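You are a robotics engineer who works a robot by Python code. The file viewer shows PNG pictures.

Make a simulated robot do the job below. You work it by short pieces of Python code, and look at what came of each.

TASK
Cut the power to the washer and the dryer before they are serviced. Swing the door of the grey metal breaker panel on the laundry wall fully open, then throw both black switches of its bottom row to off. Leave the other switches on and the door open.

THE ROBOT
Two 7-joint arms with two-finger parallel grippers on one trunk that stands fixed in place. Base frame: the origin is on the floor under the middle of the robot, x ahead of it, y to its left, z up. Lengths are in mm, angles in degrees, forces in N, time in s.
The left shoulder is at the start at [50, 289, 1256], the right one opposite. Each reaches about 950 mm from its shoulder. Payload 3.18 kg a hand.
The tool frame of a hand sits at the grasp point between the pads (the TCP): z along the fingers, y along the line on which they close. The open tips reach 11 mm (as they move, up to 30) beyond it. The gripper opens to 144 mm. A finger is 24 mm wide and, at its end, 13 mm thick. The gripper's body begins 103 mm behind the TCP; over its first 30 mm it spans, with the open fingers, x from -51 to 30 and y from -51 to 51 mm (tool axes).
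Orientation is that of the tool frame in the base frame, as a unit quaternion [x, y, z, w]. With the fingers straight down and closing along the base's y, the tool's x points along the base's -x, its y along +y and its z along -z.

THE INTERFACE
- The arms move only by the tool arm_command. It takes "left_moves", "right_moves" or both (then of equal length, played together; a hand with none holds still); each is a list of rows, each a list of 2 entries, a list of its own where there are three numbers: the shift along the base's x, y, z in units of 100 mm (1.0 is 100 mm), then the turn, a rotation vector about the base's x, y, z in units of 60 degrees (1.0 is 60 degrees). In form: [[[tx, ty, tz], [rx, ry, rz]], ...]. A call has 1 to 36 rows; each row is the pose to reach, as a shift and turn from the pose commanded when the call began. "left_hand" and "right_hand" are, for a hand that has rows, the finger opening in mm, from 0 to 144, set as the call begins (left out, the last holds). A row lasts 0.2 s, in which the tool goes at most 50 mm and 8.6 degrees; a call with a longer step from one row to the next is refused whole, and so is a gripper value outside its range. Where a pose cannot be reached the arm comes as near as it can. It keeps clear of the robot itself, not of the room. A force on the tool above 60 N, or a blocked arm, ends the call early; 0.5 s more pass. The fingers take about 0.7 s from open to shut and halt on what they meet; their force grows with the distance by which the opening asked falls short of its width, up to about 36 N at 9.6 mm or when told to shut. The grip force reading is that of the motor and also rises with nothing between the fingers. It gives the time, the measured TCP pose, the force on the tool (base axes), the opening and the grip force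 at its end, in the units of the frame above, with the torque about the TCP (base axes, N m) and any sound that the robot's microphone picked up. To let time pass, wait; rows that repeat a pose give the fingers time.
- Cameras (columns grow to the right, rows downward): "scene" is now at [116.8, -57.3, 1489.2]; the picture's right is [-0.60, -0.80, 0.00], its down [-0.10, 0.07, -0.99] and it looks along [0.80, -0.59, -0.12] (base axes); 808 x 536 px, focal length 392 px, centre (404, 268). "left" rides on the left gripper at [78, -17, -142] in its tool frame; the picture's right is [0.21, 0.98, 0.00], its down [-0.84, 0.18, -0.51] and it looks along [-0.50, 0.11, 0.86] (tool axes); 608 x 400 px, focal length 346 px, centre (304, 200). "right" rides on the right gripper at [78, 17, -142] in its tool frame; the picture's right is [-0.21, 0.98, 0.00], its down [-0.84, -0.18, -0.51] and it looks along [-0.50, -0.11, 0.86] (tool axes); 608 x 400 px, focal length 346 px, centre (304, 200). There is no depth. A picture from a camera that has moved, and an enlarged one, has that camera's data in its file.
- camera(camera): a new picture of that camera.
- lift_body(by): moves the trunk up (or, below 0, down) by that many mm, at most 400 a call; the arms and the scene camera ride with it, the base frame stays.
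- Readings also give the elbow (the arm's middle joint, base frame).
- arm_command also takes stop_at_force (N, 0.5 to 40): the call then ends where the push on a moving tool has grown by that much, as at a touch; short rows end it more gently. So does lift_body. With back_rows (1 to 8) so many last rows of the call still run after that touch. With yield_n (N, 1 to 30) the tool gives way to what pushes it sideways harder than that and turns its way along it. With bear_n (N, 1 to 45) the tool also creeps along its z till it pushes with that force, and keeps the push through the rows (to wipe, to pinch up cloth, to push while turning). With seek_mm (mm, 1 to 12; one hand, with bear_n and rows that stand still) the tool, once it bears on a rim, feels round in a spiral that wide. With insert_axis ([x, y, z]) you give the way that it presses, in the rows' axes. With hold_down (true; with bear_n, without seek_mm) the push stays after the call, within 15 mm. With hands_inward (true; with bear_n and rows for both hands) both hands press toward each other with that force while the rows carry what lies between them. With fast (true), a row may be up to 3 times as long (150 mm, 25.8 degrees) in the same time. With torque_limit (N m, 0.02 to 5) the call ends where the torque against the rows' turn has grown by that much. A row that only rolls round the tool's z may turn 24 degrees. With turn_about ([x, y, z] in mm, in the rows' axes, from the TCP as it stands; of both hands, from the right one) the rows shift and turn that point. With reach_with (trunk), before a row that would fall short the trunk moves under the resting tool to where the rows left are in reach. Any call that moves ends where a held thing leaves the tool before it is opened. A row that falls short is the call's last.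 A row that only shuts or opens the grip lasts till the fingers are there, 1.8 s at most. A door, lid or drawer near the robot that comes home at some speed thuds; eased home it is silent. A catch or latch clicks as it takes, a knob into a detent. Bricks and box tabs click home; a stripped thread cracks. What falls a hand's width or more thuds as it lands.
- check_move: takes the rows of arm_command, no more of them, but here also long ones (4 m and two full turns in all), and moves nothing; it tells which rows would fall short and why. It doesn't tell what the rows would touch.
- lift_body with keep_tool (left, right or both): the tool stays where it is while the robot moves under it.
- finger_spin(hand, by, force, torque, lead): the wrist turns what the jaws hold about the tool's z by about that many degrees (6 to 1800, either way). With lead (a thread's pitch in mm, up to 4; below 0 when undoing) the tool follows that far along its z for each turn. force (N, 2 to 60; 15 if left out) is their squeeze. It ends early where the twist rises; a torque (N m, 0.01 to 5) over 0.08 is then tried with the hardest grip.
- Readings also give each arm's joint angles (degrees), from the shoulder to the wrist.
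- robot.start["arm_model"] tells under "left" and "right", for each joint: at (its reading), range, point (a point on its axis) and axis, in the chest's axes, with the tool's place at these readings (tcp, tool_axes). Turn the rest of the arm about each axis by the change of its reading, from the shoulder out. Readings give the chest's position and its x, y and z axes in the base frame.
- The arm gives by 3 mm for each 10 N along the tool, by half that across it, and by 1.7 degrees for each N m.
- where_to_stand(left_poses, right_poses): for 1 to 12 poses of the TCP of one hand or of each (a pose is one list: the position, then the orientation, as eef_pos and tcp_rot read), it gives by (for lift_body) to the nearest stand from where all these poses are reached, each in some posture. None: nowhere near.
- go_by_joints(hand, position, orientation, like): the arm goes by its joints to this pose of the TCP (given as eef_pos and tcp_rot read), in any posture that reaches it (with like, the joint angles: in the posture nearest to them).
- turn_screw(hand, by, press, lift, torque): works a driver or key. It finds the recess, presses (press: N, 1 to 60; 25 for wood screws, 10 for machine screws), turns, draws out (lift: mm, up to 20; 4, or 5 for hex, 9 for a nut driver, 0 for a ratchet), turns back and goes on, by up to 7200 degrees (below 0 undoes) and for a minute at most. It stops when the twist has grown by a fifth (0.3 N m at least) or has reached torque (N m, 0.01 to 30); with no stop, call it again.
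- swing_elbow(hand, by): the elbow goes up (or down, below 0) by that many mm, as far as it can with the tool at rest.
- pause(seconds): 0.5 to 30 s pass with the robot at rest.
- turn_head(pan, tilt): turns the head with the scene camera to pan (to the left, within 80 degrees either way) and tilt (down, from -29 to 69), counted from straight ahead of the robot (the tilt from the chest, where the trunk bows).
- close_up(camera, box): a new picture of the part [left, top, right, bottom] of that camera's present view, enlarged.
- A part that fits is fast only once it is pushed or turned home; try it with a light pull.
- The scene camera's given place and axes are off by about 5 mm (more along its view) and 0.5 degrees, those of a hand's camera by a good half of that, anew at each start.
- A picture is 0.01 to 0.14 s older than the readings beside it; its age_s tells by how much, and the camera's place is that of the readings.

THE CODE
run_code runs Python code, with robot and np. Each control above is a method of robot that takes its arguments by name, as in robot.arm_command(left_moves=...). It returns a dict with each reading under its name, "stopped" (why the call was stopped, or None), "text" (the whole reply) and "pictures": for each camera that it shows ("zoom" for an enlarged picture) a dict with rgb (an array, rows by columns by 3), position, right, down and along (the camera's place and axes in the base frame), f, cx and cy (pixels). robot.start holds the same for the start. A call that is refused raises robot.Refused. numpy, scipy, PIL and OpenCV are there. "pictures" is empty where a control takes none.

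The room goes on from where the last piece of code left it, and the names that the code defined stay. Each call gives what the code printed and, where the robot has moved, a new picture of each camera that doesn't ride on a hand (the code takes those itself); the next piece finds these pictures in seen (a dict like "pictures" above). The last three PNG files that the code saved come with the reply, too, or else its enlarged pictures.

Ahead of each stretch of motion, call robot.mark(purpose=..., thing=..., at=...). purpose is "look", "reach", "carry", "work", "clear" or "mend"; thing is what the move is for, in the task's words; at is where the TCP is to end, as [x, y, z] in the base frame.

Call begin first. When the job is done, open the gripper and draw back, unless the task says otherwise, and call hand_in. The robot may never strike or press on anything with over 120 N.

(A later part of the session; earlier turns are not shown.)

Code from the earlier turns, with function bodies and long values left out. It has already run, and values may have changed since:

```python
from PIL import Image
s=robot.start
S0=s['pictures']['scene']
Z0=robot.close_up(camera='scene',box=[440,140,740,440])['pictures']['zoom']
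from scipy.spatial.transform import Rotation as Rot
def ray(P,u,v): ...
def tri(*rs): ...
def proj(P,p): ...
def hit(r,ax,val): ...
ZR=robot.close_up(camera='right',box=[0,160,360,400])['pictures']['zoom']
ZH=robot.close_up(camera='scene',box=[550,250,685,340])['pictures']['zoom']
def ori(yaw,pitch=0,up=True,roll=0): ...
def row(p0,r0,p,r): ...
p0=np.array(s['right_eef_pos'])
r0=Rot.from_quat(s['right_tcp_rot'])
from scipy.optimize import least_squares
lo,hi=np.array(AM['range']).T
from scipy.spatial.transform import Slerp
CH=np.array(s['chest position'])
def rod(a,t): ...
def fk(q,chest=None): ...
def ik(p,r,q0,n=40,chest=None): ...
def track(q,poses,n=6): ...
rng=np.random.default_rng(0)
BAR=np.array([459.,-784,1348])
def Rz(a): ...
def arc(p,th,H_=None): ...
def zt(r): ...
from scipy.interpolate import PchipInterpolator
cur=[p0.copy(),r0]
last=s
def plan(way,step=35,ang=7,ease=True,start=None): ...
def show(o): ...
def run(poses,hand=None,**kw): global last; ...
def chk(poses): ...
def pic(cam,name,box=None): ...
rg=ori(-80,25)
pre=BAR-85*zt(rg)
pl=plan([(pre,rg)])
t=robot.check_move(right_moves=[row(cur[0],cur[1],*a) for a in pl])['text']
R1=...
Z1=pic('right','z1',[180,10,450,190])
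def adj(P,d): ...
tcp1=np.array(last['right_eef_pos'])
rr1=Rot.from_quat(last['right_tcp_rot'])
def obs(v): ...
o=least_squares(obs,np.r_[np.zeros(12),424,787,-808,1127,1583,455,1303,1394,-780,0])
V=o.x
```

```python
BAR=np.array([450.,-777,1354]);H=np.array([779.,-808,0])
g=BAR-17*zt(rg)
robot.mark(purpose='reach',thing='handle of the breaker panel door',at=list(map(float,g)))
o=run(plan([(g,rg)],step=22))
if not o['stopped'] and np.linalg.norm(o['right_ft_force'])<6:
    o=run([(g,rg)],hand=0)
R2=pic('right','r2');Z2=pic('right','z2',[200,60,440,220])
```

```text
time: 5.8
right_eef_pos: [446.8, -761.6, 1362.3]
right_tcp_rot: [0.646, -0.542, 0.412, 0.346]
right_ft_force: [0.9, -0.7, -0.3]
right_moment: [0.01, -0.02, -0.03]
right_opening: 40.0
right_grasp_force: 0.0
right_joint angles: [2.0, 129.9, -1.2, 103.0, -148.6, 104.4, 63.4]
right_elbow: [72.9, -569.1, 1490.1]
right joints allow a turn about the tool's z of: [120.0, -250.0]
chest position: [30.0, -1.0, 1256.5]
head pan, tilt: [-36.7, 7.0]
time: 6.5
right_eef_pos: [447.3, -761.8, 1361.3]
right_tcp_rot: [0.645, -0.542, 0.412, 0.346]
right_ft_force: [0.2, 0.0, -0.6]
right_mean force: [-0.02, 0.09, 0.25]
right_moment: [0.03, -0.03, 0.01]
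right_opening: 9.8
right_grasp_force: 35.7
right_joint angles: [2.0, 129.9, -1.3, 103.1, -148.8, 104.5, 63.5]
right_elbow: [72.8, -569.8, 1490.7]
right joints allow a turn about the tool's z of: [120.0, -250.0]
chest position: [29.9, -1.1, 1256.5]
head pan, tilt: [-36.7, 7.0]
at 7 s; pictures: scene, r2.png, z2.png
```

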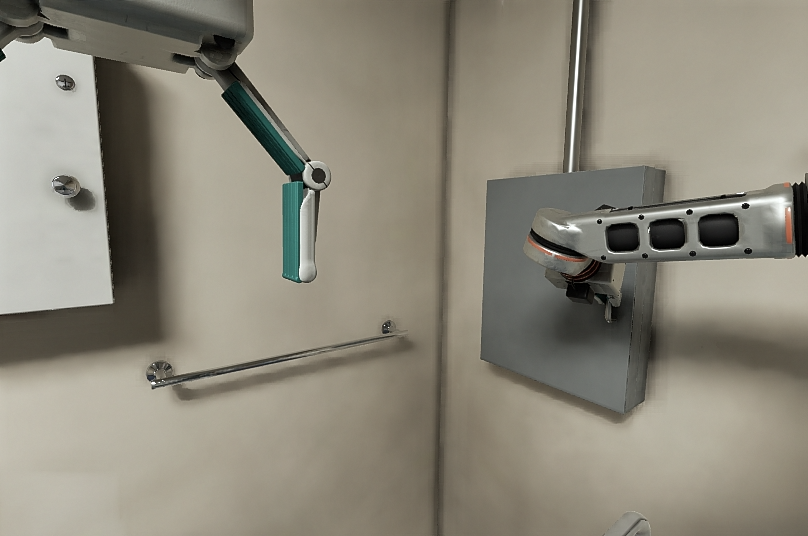

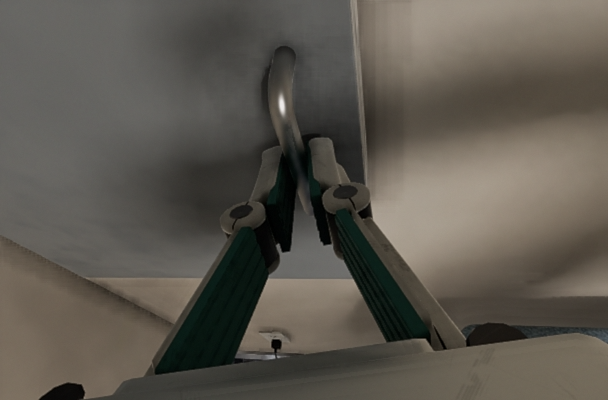

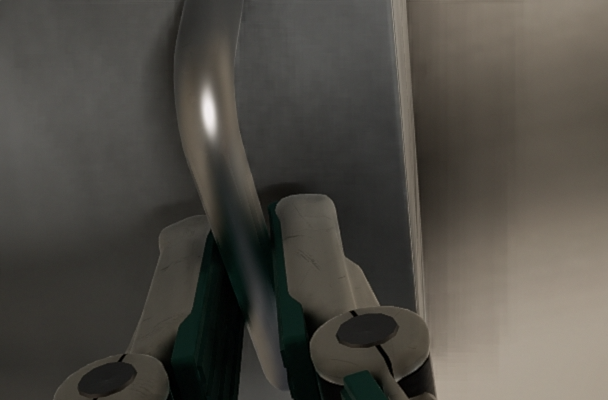

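```python
def pull(th):
    r=ori(-80-6*th/44,25);return (arc(BAR,th)-17*zt(r),r)
chk([pull(t) for t in np.linspace(4,44,11)])
robot.mark(purpose='work',thing='door of the breaker panel',at=list(map(float,pull(44)[0])))
o=run([pull(t) for t in(.7,1.8,3.3,5.3,7.8,10.5,13.3,16,18.4,20)])
R3=pic('right','r3');Z3=pic('right','z3',[200,60,440,220])
```

```text
11 every row is in reach
time: 9.0
right_eef_pos: [478.4, -650.0, 1361.6]
right_tcp_rot: [0.631, -0.559, 0.403, 0.355]
right_ft_force: [-0.1, -0.8, 0.3]
right_moment: [-0.16, -0.24, -0.19]
right_opening: 9.8
right_grasp_force: 35.9
right_joint angles: [-10.0, 141.3, 10.5, 106.1, -142.1, 114.5, 71.3]
right_elbow: [128.9, -512.6, 1536.3]
right joints allow a turn about the tool's z of: [110.0, -240.0]
chest position: [30.0, -1.2, 1256.5]
head pan, tilt: [-36.7, 7.0]
at 9 s; pictures: scene, r3.png, z3.png
```

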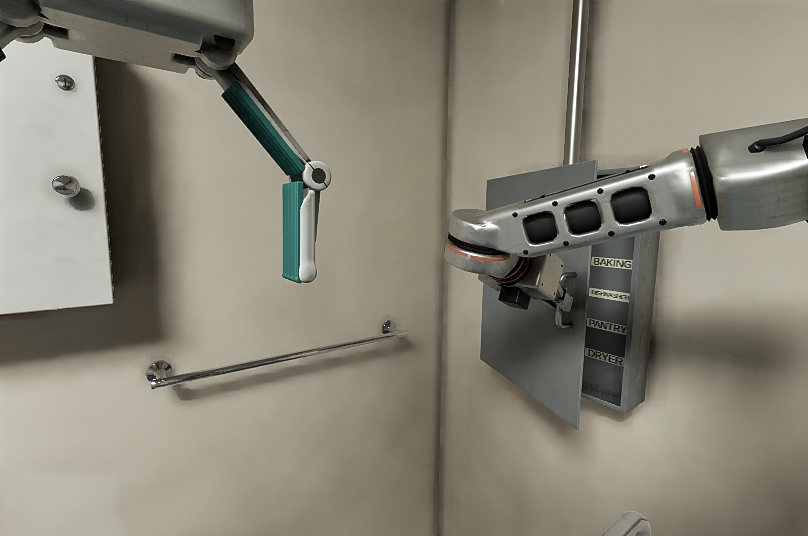

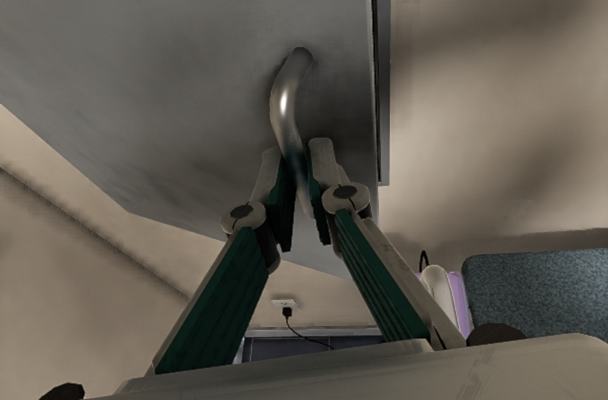

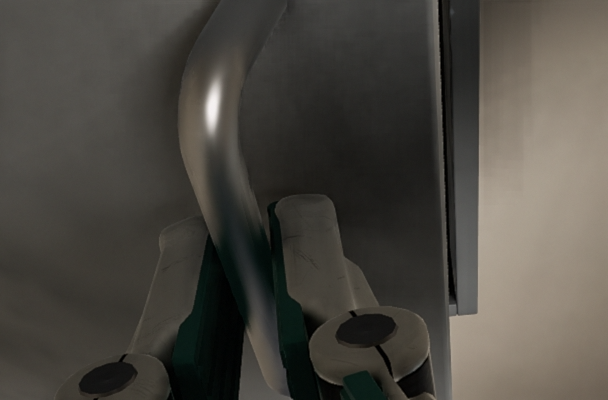

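```python
o=run([pull(t) for t in(21.6,24.5,28,31.5,35,38.3,41.2,43.5,45)])
R4=pic('right','r4');Z4=pic('right','z4',[200,60,440,220]);ZS4=pic('scene','zs4',[420,140,750,440])
def SA(P):return adj(P,V[:6])
def HA(P):return adj(P,V[6:12])
print(proj(SA(ZS4),arc([420.6,-804,1133.5],45)),proj(SA(ZS4),arc([420.6,-804,1587.7],45)))
```

```text
time: 11.2
right_eef_pos: [567.2, -536.5, 1360.1]
right_tcp_rot: [0.615, -0.578, 0.394, 0.365]
right_ft_force: [-1.0, 0.3, -0.2]
right_moment: [-0.15, -0.32, -0.15]
right_opening: 9.8
right_grasp_force: 36.2
right_joint angles: [-36.6, 146.8, 40.8, 88.5, -163.9, 145.6, 53.2]
right_elbow: [258.9, -472.1, 1496.3]
right joints allow a turn about the tool's z of: [120.0, -220.0]
chest position: [30.0, 0.5, 1255.9]
head pan, tilt: [-36.7, 7.0]
[239.35 519.33] [258.46  31.91]
at 11 s; pictures: scene, r4.png, z4.png, zs4.png
```

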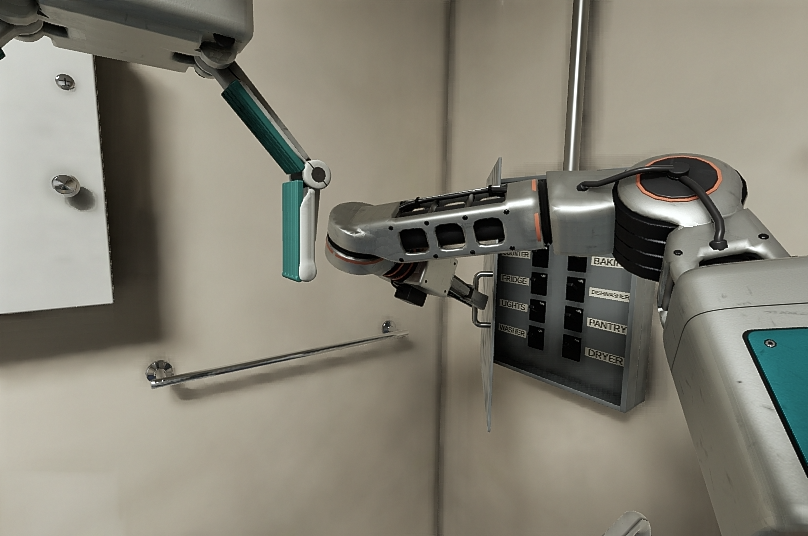

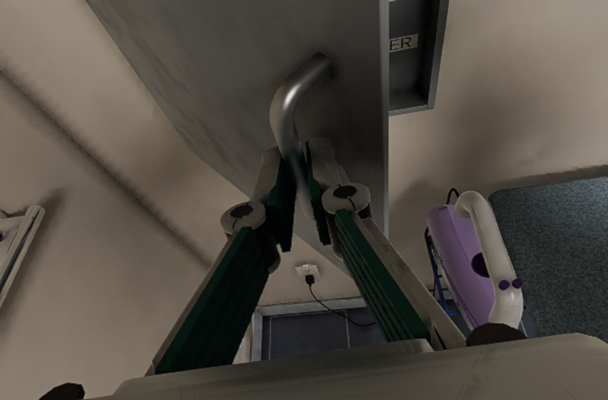

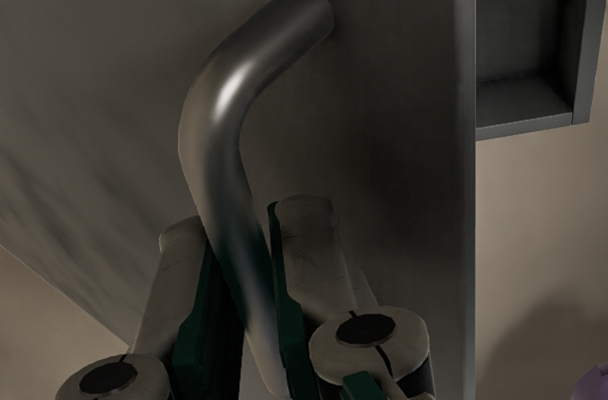

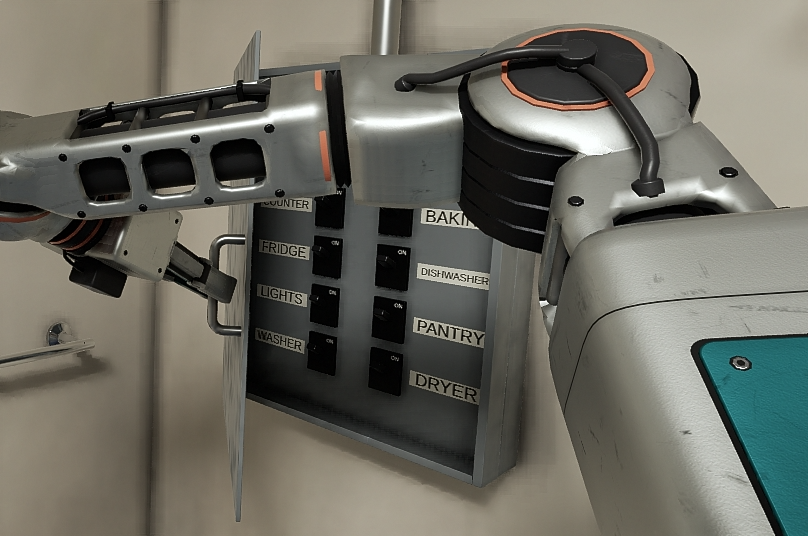

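```python
ZS5=pic('scene','zs5',[495,290,630,380])
def gpts(op):
    P=[]
    for z,hy,x0,x1 in[(30,op/2+13,-12,12),(15,op/2+13,-12,12),(0,op/2+16,-12,12),(-15,op/2+26,-17,17),(-25,op/2+30,-17,17),(-45,op/2+30,-17,17),(-75,op/2+38,-17,17),(-103,51,-51,30),(-135,55,-85,105),(-170,55,-85,105),(-260,55,-55,55)]:
        for y in np.linspace(-hy,hy,7):
            for x in(x0,0,x1):P.append((x,y,z))
    return np.array(P)
def doorclear(p,r,th,op):
    W=r.apply(gpts(op))+p;L=Rz(th).apply(W-H)+H
    dx=np.maximum(np.maximum(420.6-L[:,0],L[:,0]-779),0);dy=np.maximum(np.abs(L[:,1]+806)-2,0)
    d=np.hypot(dx,dy);return d.min().round(1),gpts(op)[d.argmin()]
def tp(tip,yaw,pit,roll=0):
    r=ori(yaw,pit,True,roll);return (np.array(tip,float)-30*zt(r),r)
way1=[tp([565,-530,1348],-81,25),tp([520,-512,1345],-60,25),tp([492,-555,1340],-32,23),tp([520,-590,1335],-10,20)]
pl1=plan(way1,step=25,ang=7)
for p,r in pl1:print(p.round(),doorclear(p,r,45,20))
def push(th):
    return tp(arc([469,-808-2,1335],th),-10-max(0,th-90)*.4,20-8*np.clip((th-45)/60,0,1))
chk(pl1+[push(t) for t in range(45,126,5)])
for t in range(40,126,5):print(t,push(t)[0].round(),doorclear(*push(t),t+5,0))
```

```text
[ 567. -526. 1361.] (np.float64(6.6), array([12., 23., 30.]))
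[ 563. -507. 1361.] (np.float64(18.0), array([12., 23., 30.]))
[ 553. -498. 1360.] (np.float64(19.7), array([12., 23., 30.]))
[ 534. -492. 1359.] (np.float64(22.0), array([12., 23., 30.]))
[ 514. -489. 1358.] (np.float64(30.3), array([12.  , 15.33, 30.  ]))
[ 501. -490. 1357.] (np.float64(35.0), array([12.  ,  7.67, 30.  ]))
[ 489. -498. 1356.] (np.float64(34.3), array([12.,  0., 30.]))
[ 478. -513. 1355.] (np.float64(31.1), array([12.  , -7.67, 30.  ]))
[ 471. -529. 1353.] (np.float64(27.2), array([ 12.  , -15.33,  30.  ]))
[ 469. -543. 1351.] (np.float64(22.9), array([ 12.  , -15.33,  30.  ]))
[ 471. -556. 1350.] (np.float64(16.5), array([ 12., -23.,  30.]))
[ 478. -569. 1348.] (np.float64(9.6), array([ 12., -23.,  30.]))
[ 487. -580. 1346.] (np.float64(8.3), array([ 12., -23.,  30.]))
[ 492. -585. 1345.] (np.float64(7.8), array([ 12., -23.,  30.]))
31 every row is in reach
40 [ 512. -605. 1345.] (np.float64(16.0), array([ 12., -13.,  30.]))
45 [ 531. -585. 1345.] (np.float64(16.4), array([ 12., -13.,  30.]))
50 [ 550. -567. 1345.] (np.float64(17.0), array([ 12., -13.,  30.]))
55 [ 572. -550. 1345.] (np.float64(17.7), array([ 12., -13.,  30.]))
60 [ 594. -536. 1344.] (np.float64(18.5), array([ 12., -13.,  30.]))
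65 [ 618. -523. 1344.] (np.float64(19.4), array([ 12., -13.,  30.]))
70 [ 643. -512. 1344.] (np.float64(20.4), array([ 12., -13.,  30.]))
75 [ 668. -504. 1343.] (np.float64(21.5), array([ 12., -13.,  30.]))
80 [ 695. -498. 1343.] (np.float64(22.6), array([ 12., -13.,  30.]))
85 [ 721. -494. 1343.] (np.float64(23.8), array([ 12., -13.,  30.]))
90 [ 748. -493. 1342.] (np.float64(25.0), array([ 12., -13.,  30.]))
95 [ 775. -493. 1342.] (np.float64(25.8), array([ 12., -13.,  30.]))
100 [ 802. -495. 1342.] (np.float64(26.2), array([12., 13., 30.]))
105 [ 829. -500. 1341.] (np.float64(25.6), array([12., 13., 30.]))
110 [ 855. -507. 1341.] (np.float64(25.0), array([12., 13., 30.]))
115 [ 881. -516. 1341.] (np.float64(24.3), array([12., 13., 30.]))
120 [ 905. -528. 1341.] (np.float64(23.7), array([12., 13., 30.]))
125 [ 928. -541. 1341.] (np.float64(23.0), array([12., 13., 30.]))
at 11 s; pictures: scene, zs5.png
```

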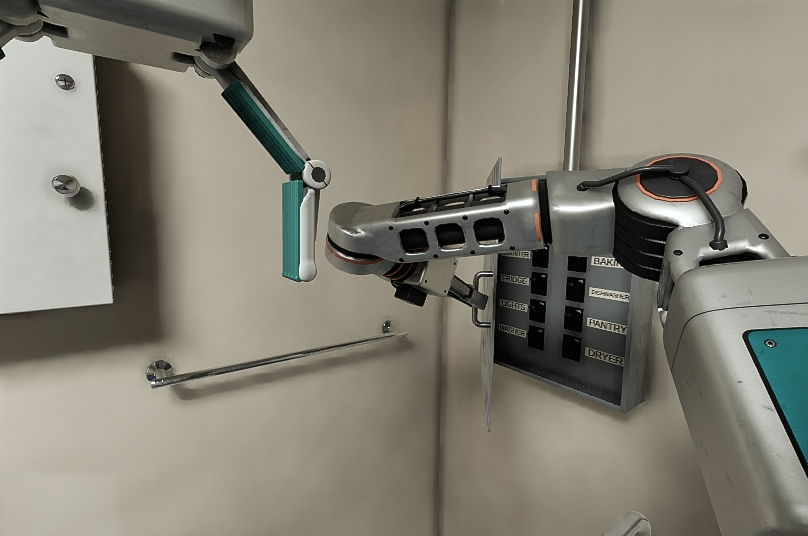

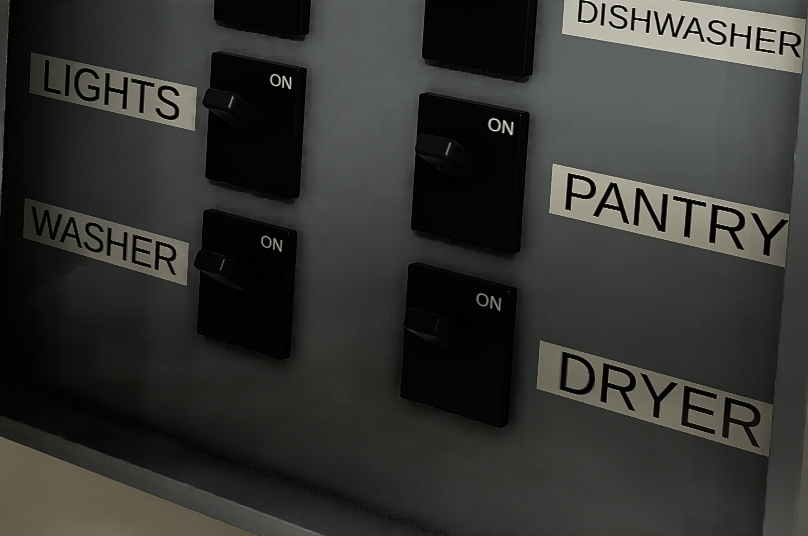

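```python
way1=[tp([565,-530,1348],-81,25),tp([520,-512,1345],-60,25),tp([490,-558,1340],-32,23),tp([519,-596,1335],-10,20)]
pl1=plan(way1,step=27,ang=7.5)
robot.mark(purpose='clear',thing='handle of the breaker panel door',at=list(map(float,way1[0][0])))
o=run([tuple(cur)],hand=19)
robot.mark(purpose='reach',thing='inner face of the breaker panel door',at=list(map(float,way1[-1][0])))
o=run(pl1)
R5=pic('right','r5');ZS6=pic('scene','zs6',[420,140,750,440])
```

```text
time: 12.0
right_eef_pos: [568.1, -535.9, 1361.5]
right_tcp_rot: [0.617, -0.577, 0.39, 0.366]
right_ft_force: [0.1, -0.7, 0.5]
right_mean force: [-0.13, 0.01, -0.96]
right_moment: [0.02, 0.04, 0.0]
right_opening: 19.2
right_grasp_force: 0.0
right_joint angles: [-36.6, 146.9, 40.8, 88.2, -163.4, 145.5, 52.7]
right_elbow: [255.5, -470.5, 1496.8]
right joints allow a turn about the tool's z of: [120.0, -220.0]
chest position: [29.9, 0.5, 1255.9]
head pan, tilt: [-36.7, 7.0]
time: 15.1
right_eef_pos: [491.2, -589.5, 1345.6]
right_tcp_rot: [0.816, -0.07, 0.571, 0.051]
right_ft_force: [0.2, 0.0, -0.1]
right_moment: [0.01, -0.05, 0.0]
right_opening: 19.2
right_grasp_force: 0.0
right_joint angles: [9.7, 69.1, 43.2, 125.6, -150.0, 102.2, -7.1]
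right_elbow: [89.1, -635.4, 1154.2]
right joints allow a turn about the tool's z of: [190.0, -180.0]
chest position: [30.2, 0.3, 1257.5]
head pan, tilt: [-36.7, 7.0]
at 15 s; pictures: scene, r5.png, zs6.png
```

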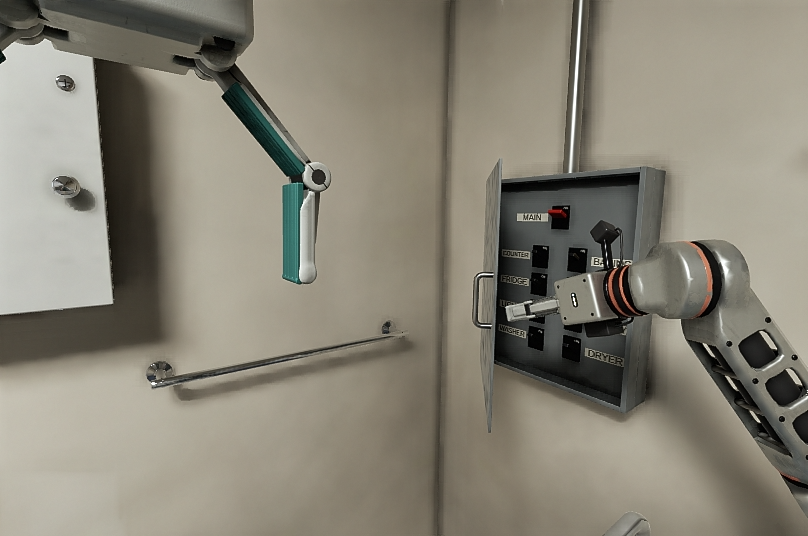

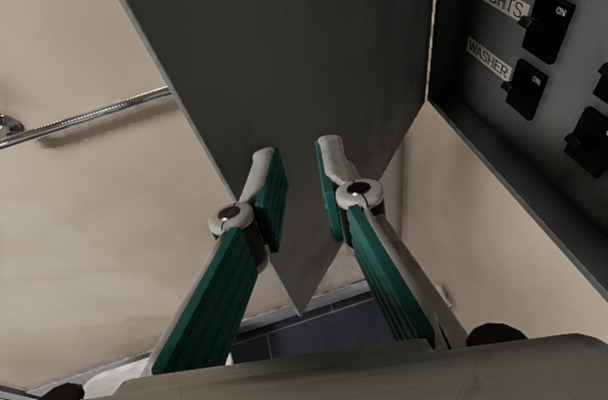

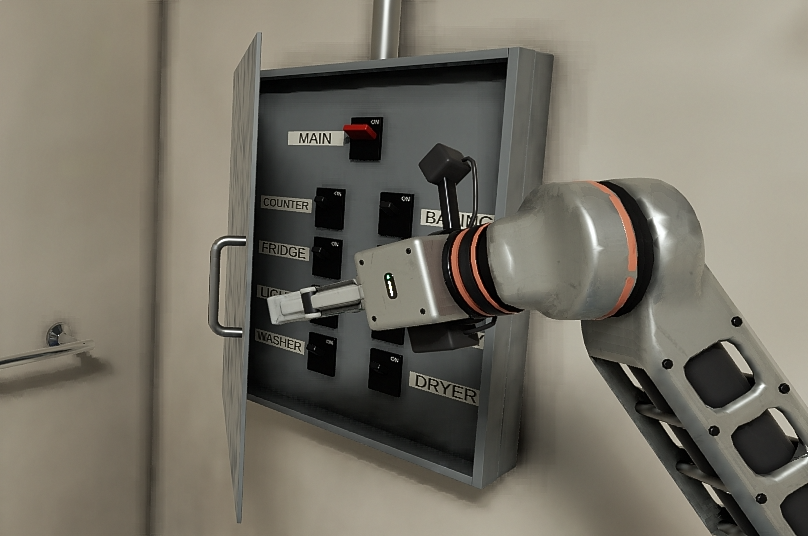

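```python
Z5=pic('right','z5',[368,20,608,180])
pl2=[push(t) for t in(41.5,44,47,51,55.5,60,65,70,74.5,78.5,81.5,83.5)]
pl3=[push(t) for t in np.arange(85,126,2.5)]
t=robot.check_move(right_moves=[row(cur[0],cur[1],*a) for a in pl2+pl3])['text'];print(t)
if t.startswith('every'):
    robot.mark(purpose='work',thing='door of the breaker panel',at=list(map(float,push(105)[0])))
    o=run(pl2,hand=0)
    R6=pic('right','r6')
    print('towel bar',tri(ray(SA(S0),160,372),ray(HA(R5),5,127)))
```

```text
every row is in reach
time: 18.1
right_eef_pos: [713.8, -493.1, 1343.7]
right_tcp_rot: [0.791, -0.07, 0.606, 0.057]
right_ft_force: [0.5, 0.1, 0.0]
right_moment: [0.0, -0.01, 0.0]
right_opening: 0.0
right_grasp_force: 27.3
right_joint angles: [74.7, 63.0, -44.5, 104.3, -164.0, 79.0, 21.2]
right_elbow: [233.7, -603.7, 1224.7]
right joints allow a turn about the tool's z of: [150.0, -220.0]
chest position: [29.6, -0.1, 1255.6]
head pan, tilt: [-36.7, 7.0]
towel bar (array([1022.74, -116.82, 1175.18]), [2.1791637329374653, 2.1791637329374627])
at 18 s; pictures: scene, z5.png, r6.png
```

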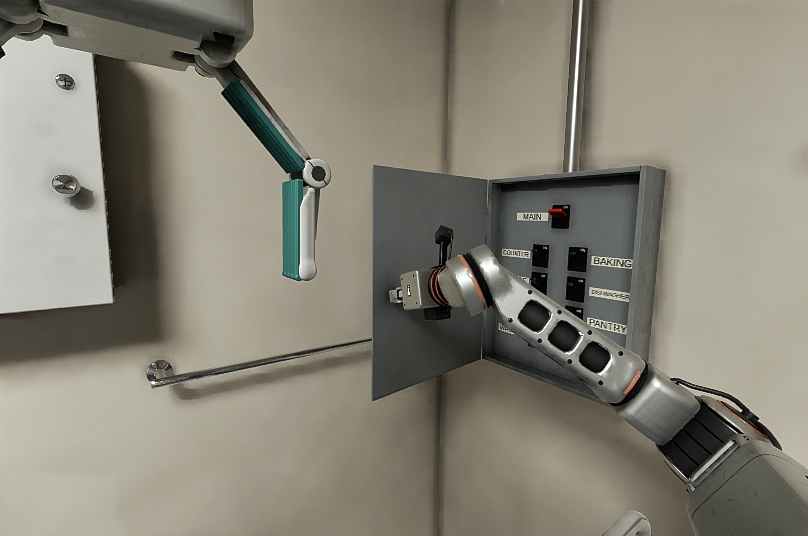

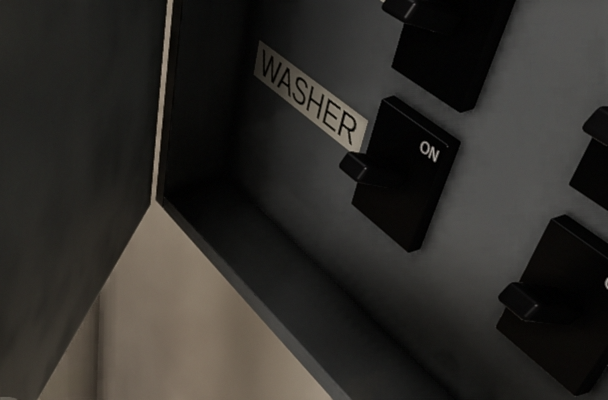

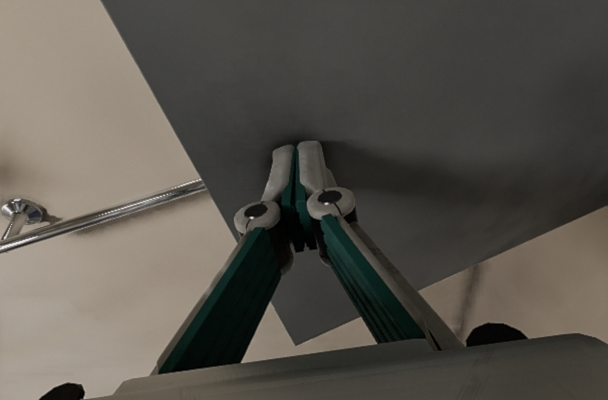

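```python
pl3=[push(t) for t in np.arange(85,119.1,2)]
o=run(pl3,stop_at_force=6)
R7=pic('right','r7')
tipn=cur[0]+30*zt(cur[1]);print(tipn,np.degrees(np.arctan2(tipn[1]-H[1],H[0]-tipn[0])))
```

```text
time: 26.3
right_eef_pos: [899.7, -523.9, 1343.2]
right_tcp_rot: [0.767, -0.145, 0.614, 0.118]
right_ft_force: [-1.9, 1.6, -1.1]
right_moment: [0.02, 0.02, -0.03]
right_opening: 0.0
right_grasp_force: 27.7
right_joint angles: [100.6, 38.4, -85.1, 53.5, -159.7, 52.8, 41.0]
right_elbow: [350.2, -489.0, 1314.0]
right joints allow a turn about the tool's z of: [130.0, -250.0]
chest position: [29.2, 0.1, 1255.8]
head pan, tilt: [-36.7, 7.0]
[ 927.54 -535.9  1335.  ] 118.63035493815298
at 26 s; pictures: scene, r7.png
```

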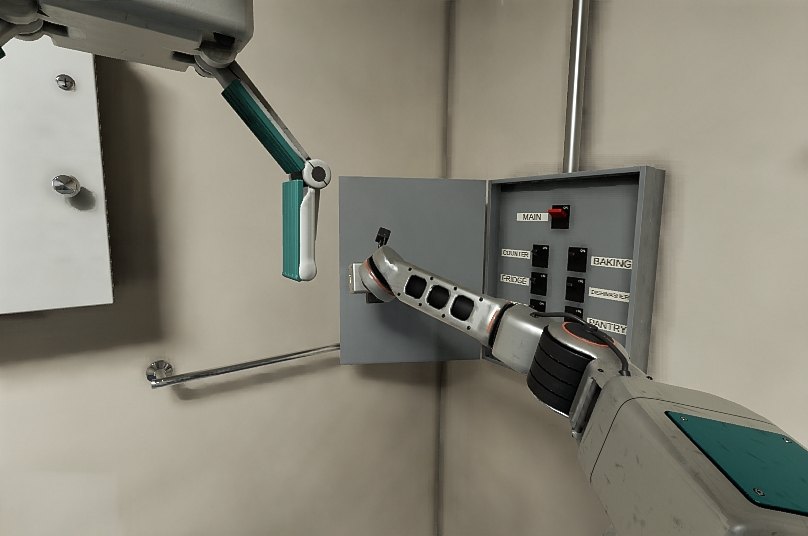

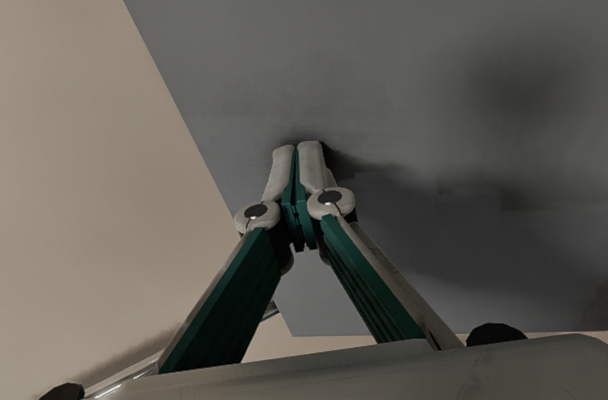

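```python
pl3=[push(t) for t in np.arange(119.5,125.1,.5)]
o=run(pl3,stop_at_force=5)
R8=pic('right','r8');Z8=pic('right','z8',[200,250,380,370])
tipn=cur[0]+30*zt(cur[1]);print(tipn,np.degrees(np.arctan2(tipn[1]-H[1],H[0]-tipn[0])))
ZS8=pic('scene','zs8',[310,160,670,400])
```

```text
time: 27.4
right_eef_pos: [900.0, -523.9, 1343.2]
right_tcp_rot: [0.765, -0.146, 0.615, 0.119]
right_ft_force: [-3.5, 0.9, 0.7]
right_moment: [0.04, -0.05, -0.03]
right_opening: 0.0
right_grasp_force: 26.7
right_joint angles: [100.9, 38.4, -86.0, 53.4, -159.8, 52.6, 42.0]
right_elbow: [347.7, -489.7, 1318.8]
right joints allow a turn about the tool's z of: [130.0, -250.0]
chest position: [29.4, 0.5, 1256.8]
head pan, tilt: [-36.7, 7.0]
stopped in row 3 (right hand): the force on the tool changed by as much as was asked; the commanded pose now lies on the row's line, as far along as the tool got
[ 927.22 -534.76 1336.77] 118.47710735647819
at 27 s; pictures: scene, r8.png, z8.png, zs8.png
```

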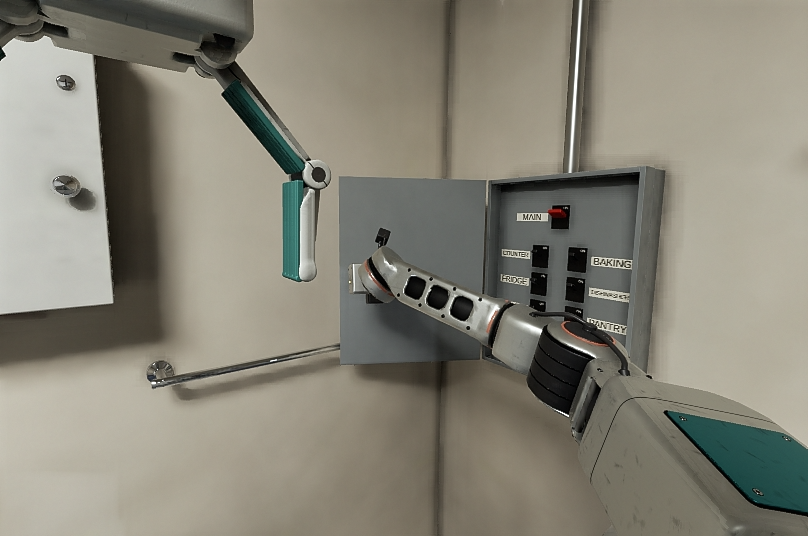

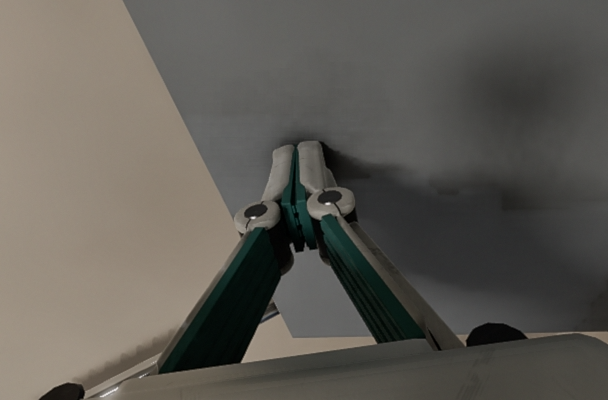

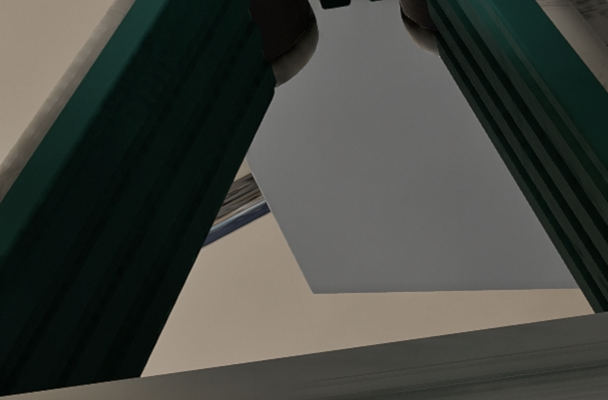

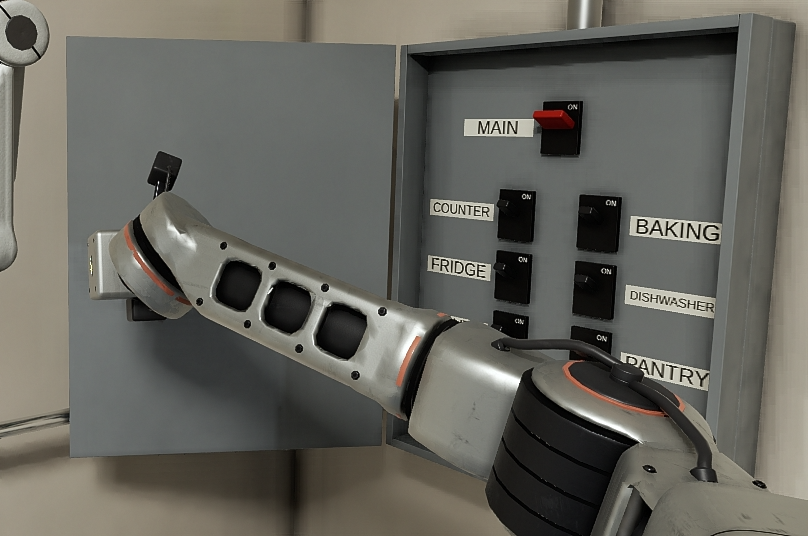

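```python
def bright(P,name,g=.5):
    Image.fromarray((255*(P['rgb']/255.)**g).astype('uint8')).save(name+'.png')
bright(ZS5,'b1');bright(Z5,'b2')
A,B=SA(ZS5),HA(Z5)
for n,a,b in[('W ON',(271,243),(429,152)),('W tip',(208,260),(353,166)),('D tip',(420,319),(517,299)),('L tip',(218,99),(398,9)),('W tl',(204,210),(382,100)),('W bl',(197,333),(351,202)),('D tl',(409,264),(552,219)),('D bl',(400,396),(497,324)),('label tl',(25,198),(259,40))]:
    print(n,tri(ray(A,*a),ray(B,*b)))
```

```text
W ON (array([ 634.39, -844.58, 1234.81]), [0.5325492101080499, 0.5325492101078851])
W tip (array([ 647.86, -823.54, 1228.15]), [0.623648058782868, 0.6236480587829482])
D tip (array([ 557.67, -823.05, 1228.59]), [0.5946685981373991, 0.5946685981373012])
L tip (array([ 646.01, -821.93, 1293.05]), [0.6171676267282693, 0.6171676267282225])
W tl (array([ 666.27, -845.17, 1240.85]), [0.346207601464781, 0.34620760146479806])
W bl (array([ 667.76, -846.41, 1189.14]), [0.0799570178885325, 0.07995701788828101])
D tl (array([ 576.82, -846.15, 1240.34]), [0.5567173860822808, 0.5567173860823265])
D bl (array([ 578.53, -848.22, 1188.42]), [0.4085425423232302, 0.4085425423232721])
label tl (array([ 761.5 , -850.37, 1224.12]), [0.12147469475866368, 0.12147469475839484])
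at 27 s; pictures: b1.png, b2.png
```

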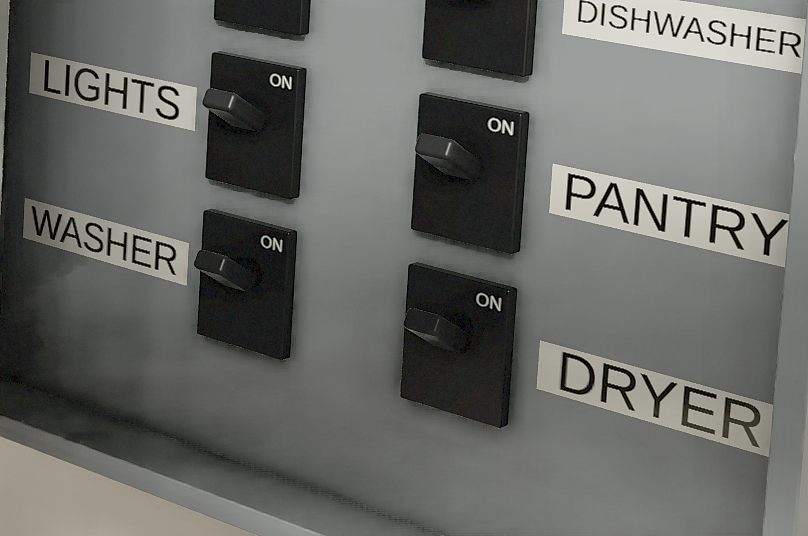

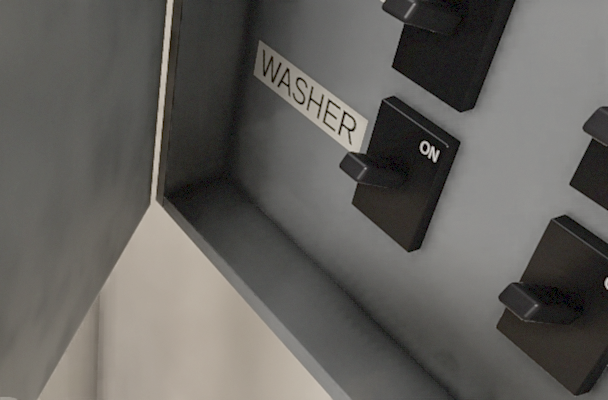

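```python
def le(p,yaw,pit):
    r=ori(yaw,pit);return (np.array(p,float)-r.apply([-12,0,30]),r)
for pit in(10,15,20):
  for yaw in(-60,-68,-75,-82):
    way=[tp([850,-540,1325],-27,13),tp([700,-640,1285],(yaw-27)/2-4,pit),le([648-50*np.cos(np.radians(yaw)),-782,1248],yaw,pit)]
    pl=plan(way,step=40,ang=7)
    more=[le([648,-832,1240],yaw,pit),le([648,-832,1211],yaw,pit),le([630,-800,1225],yaw,pit),le([558,-832,1240],yaw,pit),le([558,-832,1211],yaw,pit),le([510,-700,1270],yaw,pit)]
    print(pit,yaw,end=' ');chk(pl+more)
```

```text
10 -60 18 right hand would fall short: row 6, 7, 8, 9, 10, 11, 12, 13, 14, 15, 16, 17, 18 (row 6: joint 3, 5 at its end (1 is at the shoulder); short by 34.0 mm and 4.0 degrees; another posture of the arm reaches the last pose; with reach_with the robot looks for a place from which the rows are in reach)
10 -68 18 right hand would fall short: row 6, 7, 8, 9, 10, 11, 12, 13, 14, 15, 16, 17, 18 (row 6: joint 3, 5 at its end (1 is at the shoulder); short by 33.0 mm and 4.0 degrees; another posture of the arm reaches the last pose; with reach_with the robot looks for a place from which the rows are in reach)
10 -75 18 right hand would fall short: row 6, 7, 8, 9, 10, 11, 12, 13, 14, 15, 16, 17, 18 (row 6: joint 3, 5 at its end (1 is at the shoulder); short by 23.0 mm and 3.0 degrees; another posture of the arm reaches the last pose; with reach_with the robot looks for a place from which the rows are in reach)
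10 -82 18 right hand would fall short: row 6, 7, 8, 9, 10, 11, 12, 13, 14, 15, 16, 17, 18 (row 6: joint 3, 5 at its end (1 is at the shoulder); short by 12.0 mm and 2.0 degrees; another posture of the arm reaches the last pose; with reach_with the robot looks for a place from which the rows are in reach)
15 -60 18 right hand would fall short: row 7, 8, 9, 10, 11, 12, 13, 14, 15, 16, 17, 18 (row 7: joint 3, 5 at its end (1 is at the shoulder); short by 12.0 mm and 1.0 degrees; another posture of the arm reaches the last pose; with reach_with the robot looks for a place from which the rows are in reach)
15 -68 18 right hand would fall short: row 8, 9, 10, 11, 12, 13, 14, 15, 16, 17, 18 (row 8: joint 3, 5 at its end (1 is at the shoulder); short by 38.0 mm and 4.0 degrees; another posture of the arm reaches the last pose; with reach_with the robot looks for a place from which the rows are in reach)
15 -75 18 right hand would fall short: row 8, 9, 10, 11, 12, 13, 14, 15, 16, 17, 18 (row 8: joint 3, 5 at its end (1 is at the shoulder); short by 25.0 mm and 3.0 degrees; another posture of the arm reaches the last pose; with reach_with the robot looks for a place from which the rows are in reach)
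15 -82 18 right hand would fall short: row 9, 10, 11, 15, 16, 17, 18 (row 9: joint 3, 5 at its end (1 is at the shoulder); short by 26.0 mm and 4.0 degrees; another posture of the arm reaches the last pose; with reach_with the robot looks for a place from which the rows are in reach)
20 -60 18 right hand would fall short: row 10, 11, 12, 15, 16, 17, 18 (row 10: joint 3, 5 at its end (1 is at the shoulder); short by 31.0 mm and 2.0 degrees; another posture of the arm reaches the last pose; with reach_with the robot looks for a place from which the rows are in reach)
20 -68 18 right hand would fall short: row 11, 12, 15, 16, 17, 18 (row 11: joint 3, 5 at its end (1 is at the shoulder); short by 34.0 mm and 3.0 degrees; another posture of the arm reaches the last pose; with reach_with the robot looks for a place from which the rows are in reach)
20 -75 18 right hand would fall short: row 16, 17, 18 (row 16: joint 3, 5 at its end (1 is at the shoulder); short by 71.0 mm and 0.0 degrees; another posture of the arm reaches the last pose; with reach_with the robot looks for a place from which the rows are in reach)
20 -82 18 right hand would fall short: row 16, 17, 18 (row 16: joint 3, 5 at its end (1 is at the shoulder); short by 50.0 mm and 0.0 degrees; another posture of the arm reaches the last pose; with reach_with the robot looks for a place from which the rows are in reach)
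at 27 s; pictures: scene
```

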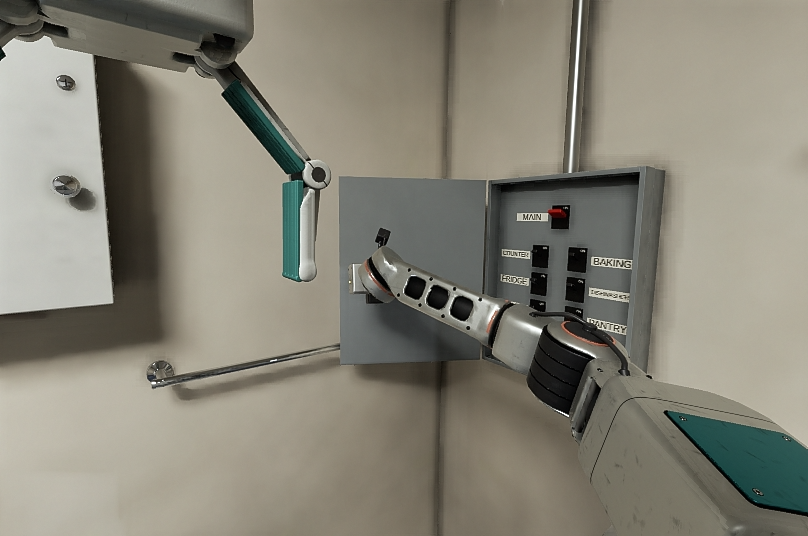

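```python
qc=np.array(last['right_joint angles'])
def job(yaw,pit):
    return [le([648-70*np.cos(np.radians(yaw)),-762,1252],yaw,pit),le([648,-832,1240],yaw,pit),le([648,-832,1211],yaw,pit),le([630,-800,1225],yaw,pit),le([558,-832,1240],yaw,pit),le([558,-832,1211],yaw,pit),le([520,-720,1260],yaw,pit)]
for dz in(0,-80,-150,-250):
  for yaw,pit in((-80,12),(-80,18),(-88,18),(-80,25)):
    ch=CH+[0,0,dz];q=qc.copy();E=[]
    J=job(yaw,pit)
    for p,r in plan([tp([850,-540,1325+dz*.5],-27,13),tp([700,-640,1285],(yaw-27)/2-4,pit)]+J,step=20,ang=4):
        q,e=ik(p,r,q,15,ch);E.append(e)
    print(dz,yaw,pit,q.round(),np.max(E[5:]).round())
J=job(-75,10);sols=[]
for k in range(300):
    q,e=ik(*J[0],rng.uniform(lo,hi))
    if e<1 and all(np.abs(q-x).max()>15 for x in sols):sols.append(q)
sols.sort(key=lambda q:np.linalg.norm(q-qc))
for q in sols:
    o=track(q,J,3)
    if o[:,7].max()>1:continue
    path=np.array([fk(qc+(q-qc)*t)[0] for t in np.linspace(0,1,21)])
    d=path[-1]-path[0];d/=np.linalg.norm(d)
    print(q.round(),'elb',fk(q)[2][3].round(),'dq',np.abs(q-qc).max().round(),'marg',np.minimum(o[:,:7]-lo,hi-o[:,:7]).min().round(),'dev',np.linalg.norm(np.cross(path-path[0],d),axis=1).max().round(),'miny',path[:,1].min().round(),'maxx',path[:,0].max().round())
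```

```text
0 -80 12 [ 146.   53. -147.   94. -164.  124.   61.] 72.0
0 -80 18 [ 148.   55. -147.   95. -164.  124.   59.] 51.0
0 -88 18 [ 143.   50. -147.   89. -164.  129.   61.] 45.0
0 -80 25 [ 150.   58. -147.   97. -164.  124.   57.] 27.0
-80 -80 12 [ 153.   51. -147.   92. -164.  124.   52.] 60.0
-80 -80 18 [ 155.   53. -147.   92. -164.  125.   50.] 39.0
-80 -88 18 [ 150.   48. -147.   86. -164.  130.   52.] 38.0
-80 -80 25 [ 157.   55. -147.   93. -164.  126.   48.] 15.0
-150 -80 12 [ 158.   49. -147.   88. -164.  124.   46.] 47.0
-150 -80 18 [ 159.   50. -147.   88. -164.  125.   44.] 25.0
-150 -88 18 [ 154.   44. -147.   81. -164.  130.   44.] 27.0
-150 -80 25 [ 160.   51. -147.   89. -164.  127.   42.] 1.0
-250 -80 12 [ 162.   43. -147.   81. -164.  122.   38.] 22.0
-250 -80 18 [ 130.   18. -124.    2. -164.  116.    6.] 84.0
-250 -88 18 [ 157.   38. -147.   70. -164.  129.   35.] 63.0
-250 -80 25 [ 133.   19. -125.    2. -160.  118.    1.] 67.0
[ -38.  146.    4.   87. -149.   88.   96.] elb [ 263. -489. 1475.] dq 139.0 marg 0.0 dev 258.0 miny -1021.0 maxx 900.0
[112. -16. 112.  87. -40.  13. 103.] elb [ 387. -214. 1377.] dq 198.0 marg 0.0 dev 752.0 miny -810.0 maxx 904.0
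[107. -18. 105.  87. -10.  11.  79.] elb [ 393. -206. 1353.] dq 191.0 marg 0.0 dev 751.0 miny -796.0 maxx 905.0
[ 131.   -1.  143.   87. -102.   42.  125.] elb [ 341. -299. 1478.] dq 229.0 marg 4.0 dev 753.0 miny -906.0 maxx 900.0
[101. -19.  96.  87.  31.  13.  43.] elb [ 399. -200. 1320.] dq 190.0 marg 0.0 dev 745.0 miny -781.0 maxx 906.0
[  61.   -0.   35.   87.  -53.  -67. -141.] elb [ 380. -306. 1100.] dq 183.0 marg 14.0 dev 436.0 miny -735.0 maxx 919.0
[  54.   12.   20.   87.  -36.  -83. -129.] elb [ 355. -372. 1074.] dq 171.0 marg 29.0 dev 364.0 miny -735.0 maxx 920.0
[  70.  -10.   52.   87.  -70.  -50. -151.] elb [ 398. -248. 1151.] dq 193.0 marg 0.0 dev 516.0 miny -735.0 maxx 916.0
[  51.   26.    5.   87.  -16. -100. -113.] elb [ 323. -450. 1075.] dq 155.0 marg 30.0 dev 293.0 miny -735.0 maxx 920.0
[  87.  -18.   76.   87.  -97.  -27. -155.] elb [ 405. -204. 1242.] dq 197.0 marg 0.0 dev 612.0 miny -745.0 maxx 910.0
[ 97. -19.  91.  87.  48.  16.  28.] elb [ 402. -198. 1297.] dq 208.0 marg 0.0 dev 736.0 miny -771.0 maxx 907.0
[  52.   38.   -9.   87.    2. -111.  -98.] elb [ 297. -508. 1099.] dq 164.0 marg 30.0 dev 245.0 miny -735.0 maxx 918.0
[53. 15. 17. 87. 98. 87.  3.] elb [ 348. -391. 1071.] dq 258.0 marg 30.0 dev 529.0 miny -735.0 maxx 902.0
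[66. -7. 45. 87. 87. 57.  2.] elb [ 392. -269. 1128.] dq 247.0 marg 6.0 dev 613.0 miny -735.0 maxx 907.0
[ 83. -17.  71.  87.  73.  32.   8.] elb [ 405. -210. 1223.] dq 233.0 marg 0.0 dev 690.0 miny -746.0 maxx 908.0
[  62.   54.  -37.   87.   29. -123.  -73.] elb [ 263. -573. 1170.] dq 189.0 marg 12.0 dev 195.0 miny -735.0 maxx 915.0
[  71.   60.  -54.   87.   40. -125.  -64.] elb [ 252. -590. 1208.] dq 200.0 marg 10.0 dev 187.0 miny -735.0 maxx 913.0
[ 51.  36.  -6.  87. 108. 109.   9.] elb [ 302. -498. 1094.] dq 268.0 marg 30.0 dev 472.0 miny -735.0 maxx 900.0
[  85.   63.  -74.   87.   49. -124.  -56.] elb [ 244. -599. 1249.] dq 209.0 marg 11.0 dev 187.0 miny -735.0 maxx 911.0
[  98.   63.  -93.   87.   55. -123.  -51.] elb [ 239. -601. 1282.] dq 215.0 marg 14.0 dev 191.0 miny -735.0 maxx 910.0
[ 55.  47. -22.  87. 116. 118.  15.] elb [ 278. -546. 1131.] dq 276.0 marg 13.0 dev 449.0 miny -736.0 maxx 900.0
[ 111.   62. -110.   87.   61. -120.  -46.] elb [ 237. -598. 1315.] dq 221.0 marg 16.0 dev 193.0 miny -735.0 maxx 909.0
[ 122.   59. -128.   87.   66. -116.  -42.] elb [ 236. -589. 1351.] dq 226.0 marg 16.0 dev 192.0 miny -735.0 maxx 909.0
[ 62.  55. -38.  87. 125. 123.  22.] elb [ 262. -575. 1173.] dq 285.0 marg 10.0 dev 434.0 miny -738.0 maxx 900.0
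[ 133.   53. -146.   87.   72. -109.  -38.] elb [ 240. -568. 1396.] dq 232.0 marg 0.0 dev 185.0 miny -735.0 maxx 909.0
[ 73.  60. -56.  87. 133. 125.  29.] elb [ 251. -591. 1212.] dq 293.0 marg 10.0 dev 428.0 miny -738.0 maxx 900.0
[ 87.  63. -77.  87. 143. 124.  38.] elb [ 243. -600. 1253.] dq 303.0 marg 12.0 dev 427.0 miny -737.0 maxx 900.0
[102.  63. -98.  87. 153. 122.  46.] elb [ 238. -600. 1293.] dq 313.0 marg 4.0 dev 430.0 miny -735.0 maxx 900.0
[ 113.   62. -114.   87.  161.  119.   54.] elb [ 237. -596. 1323.] dq 321.0 marg 0.0 dev 432.0 miny -735.0 maxx 900.0
[-38. 147.   3.  87.  82. -87. -32.] elb [ 265. -486. 1477.] dq 242.0 marg 1.0 dev 211.0 miny -987.0 maxx 900.0
[ -42.  134.   21.   87.   76. -101.  -35.] elb [ 246. -543. 1432.] dq 236.0 marg 14.0 dev 206.0 miny -974.0 maxx 900.0
[121. -11. 126.  87. 115. -24. -43.] elb [ 369. -242. 1428.] dq 275.0 marg 1.0 dev 796.0 miny -869.0 maxx 902.0
[133.   1. 147.  87.  98. -46. -32.] elb [ 334. -313. 1485.] dq 258.0 marg 1.0 dev 805.0 miny -957.0 maxx 900.0
[ -61.  120.   58.   87.   64. -118.  -44.] elb [ 236. -593. 1339.] dq 224.0 marg 0.0 dev 214.0 miny -969.0 maxx 902.0
at 27 s; pictures: none, as the robot has not moved
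```

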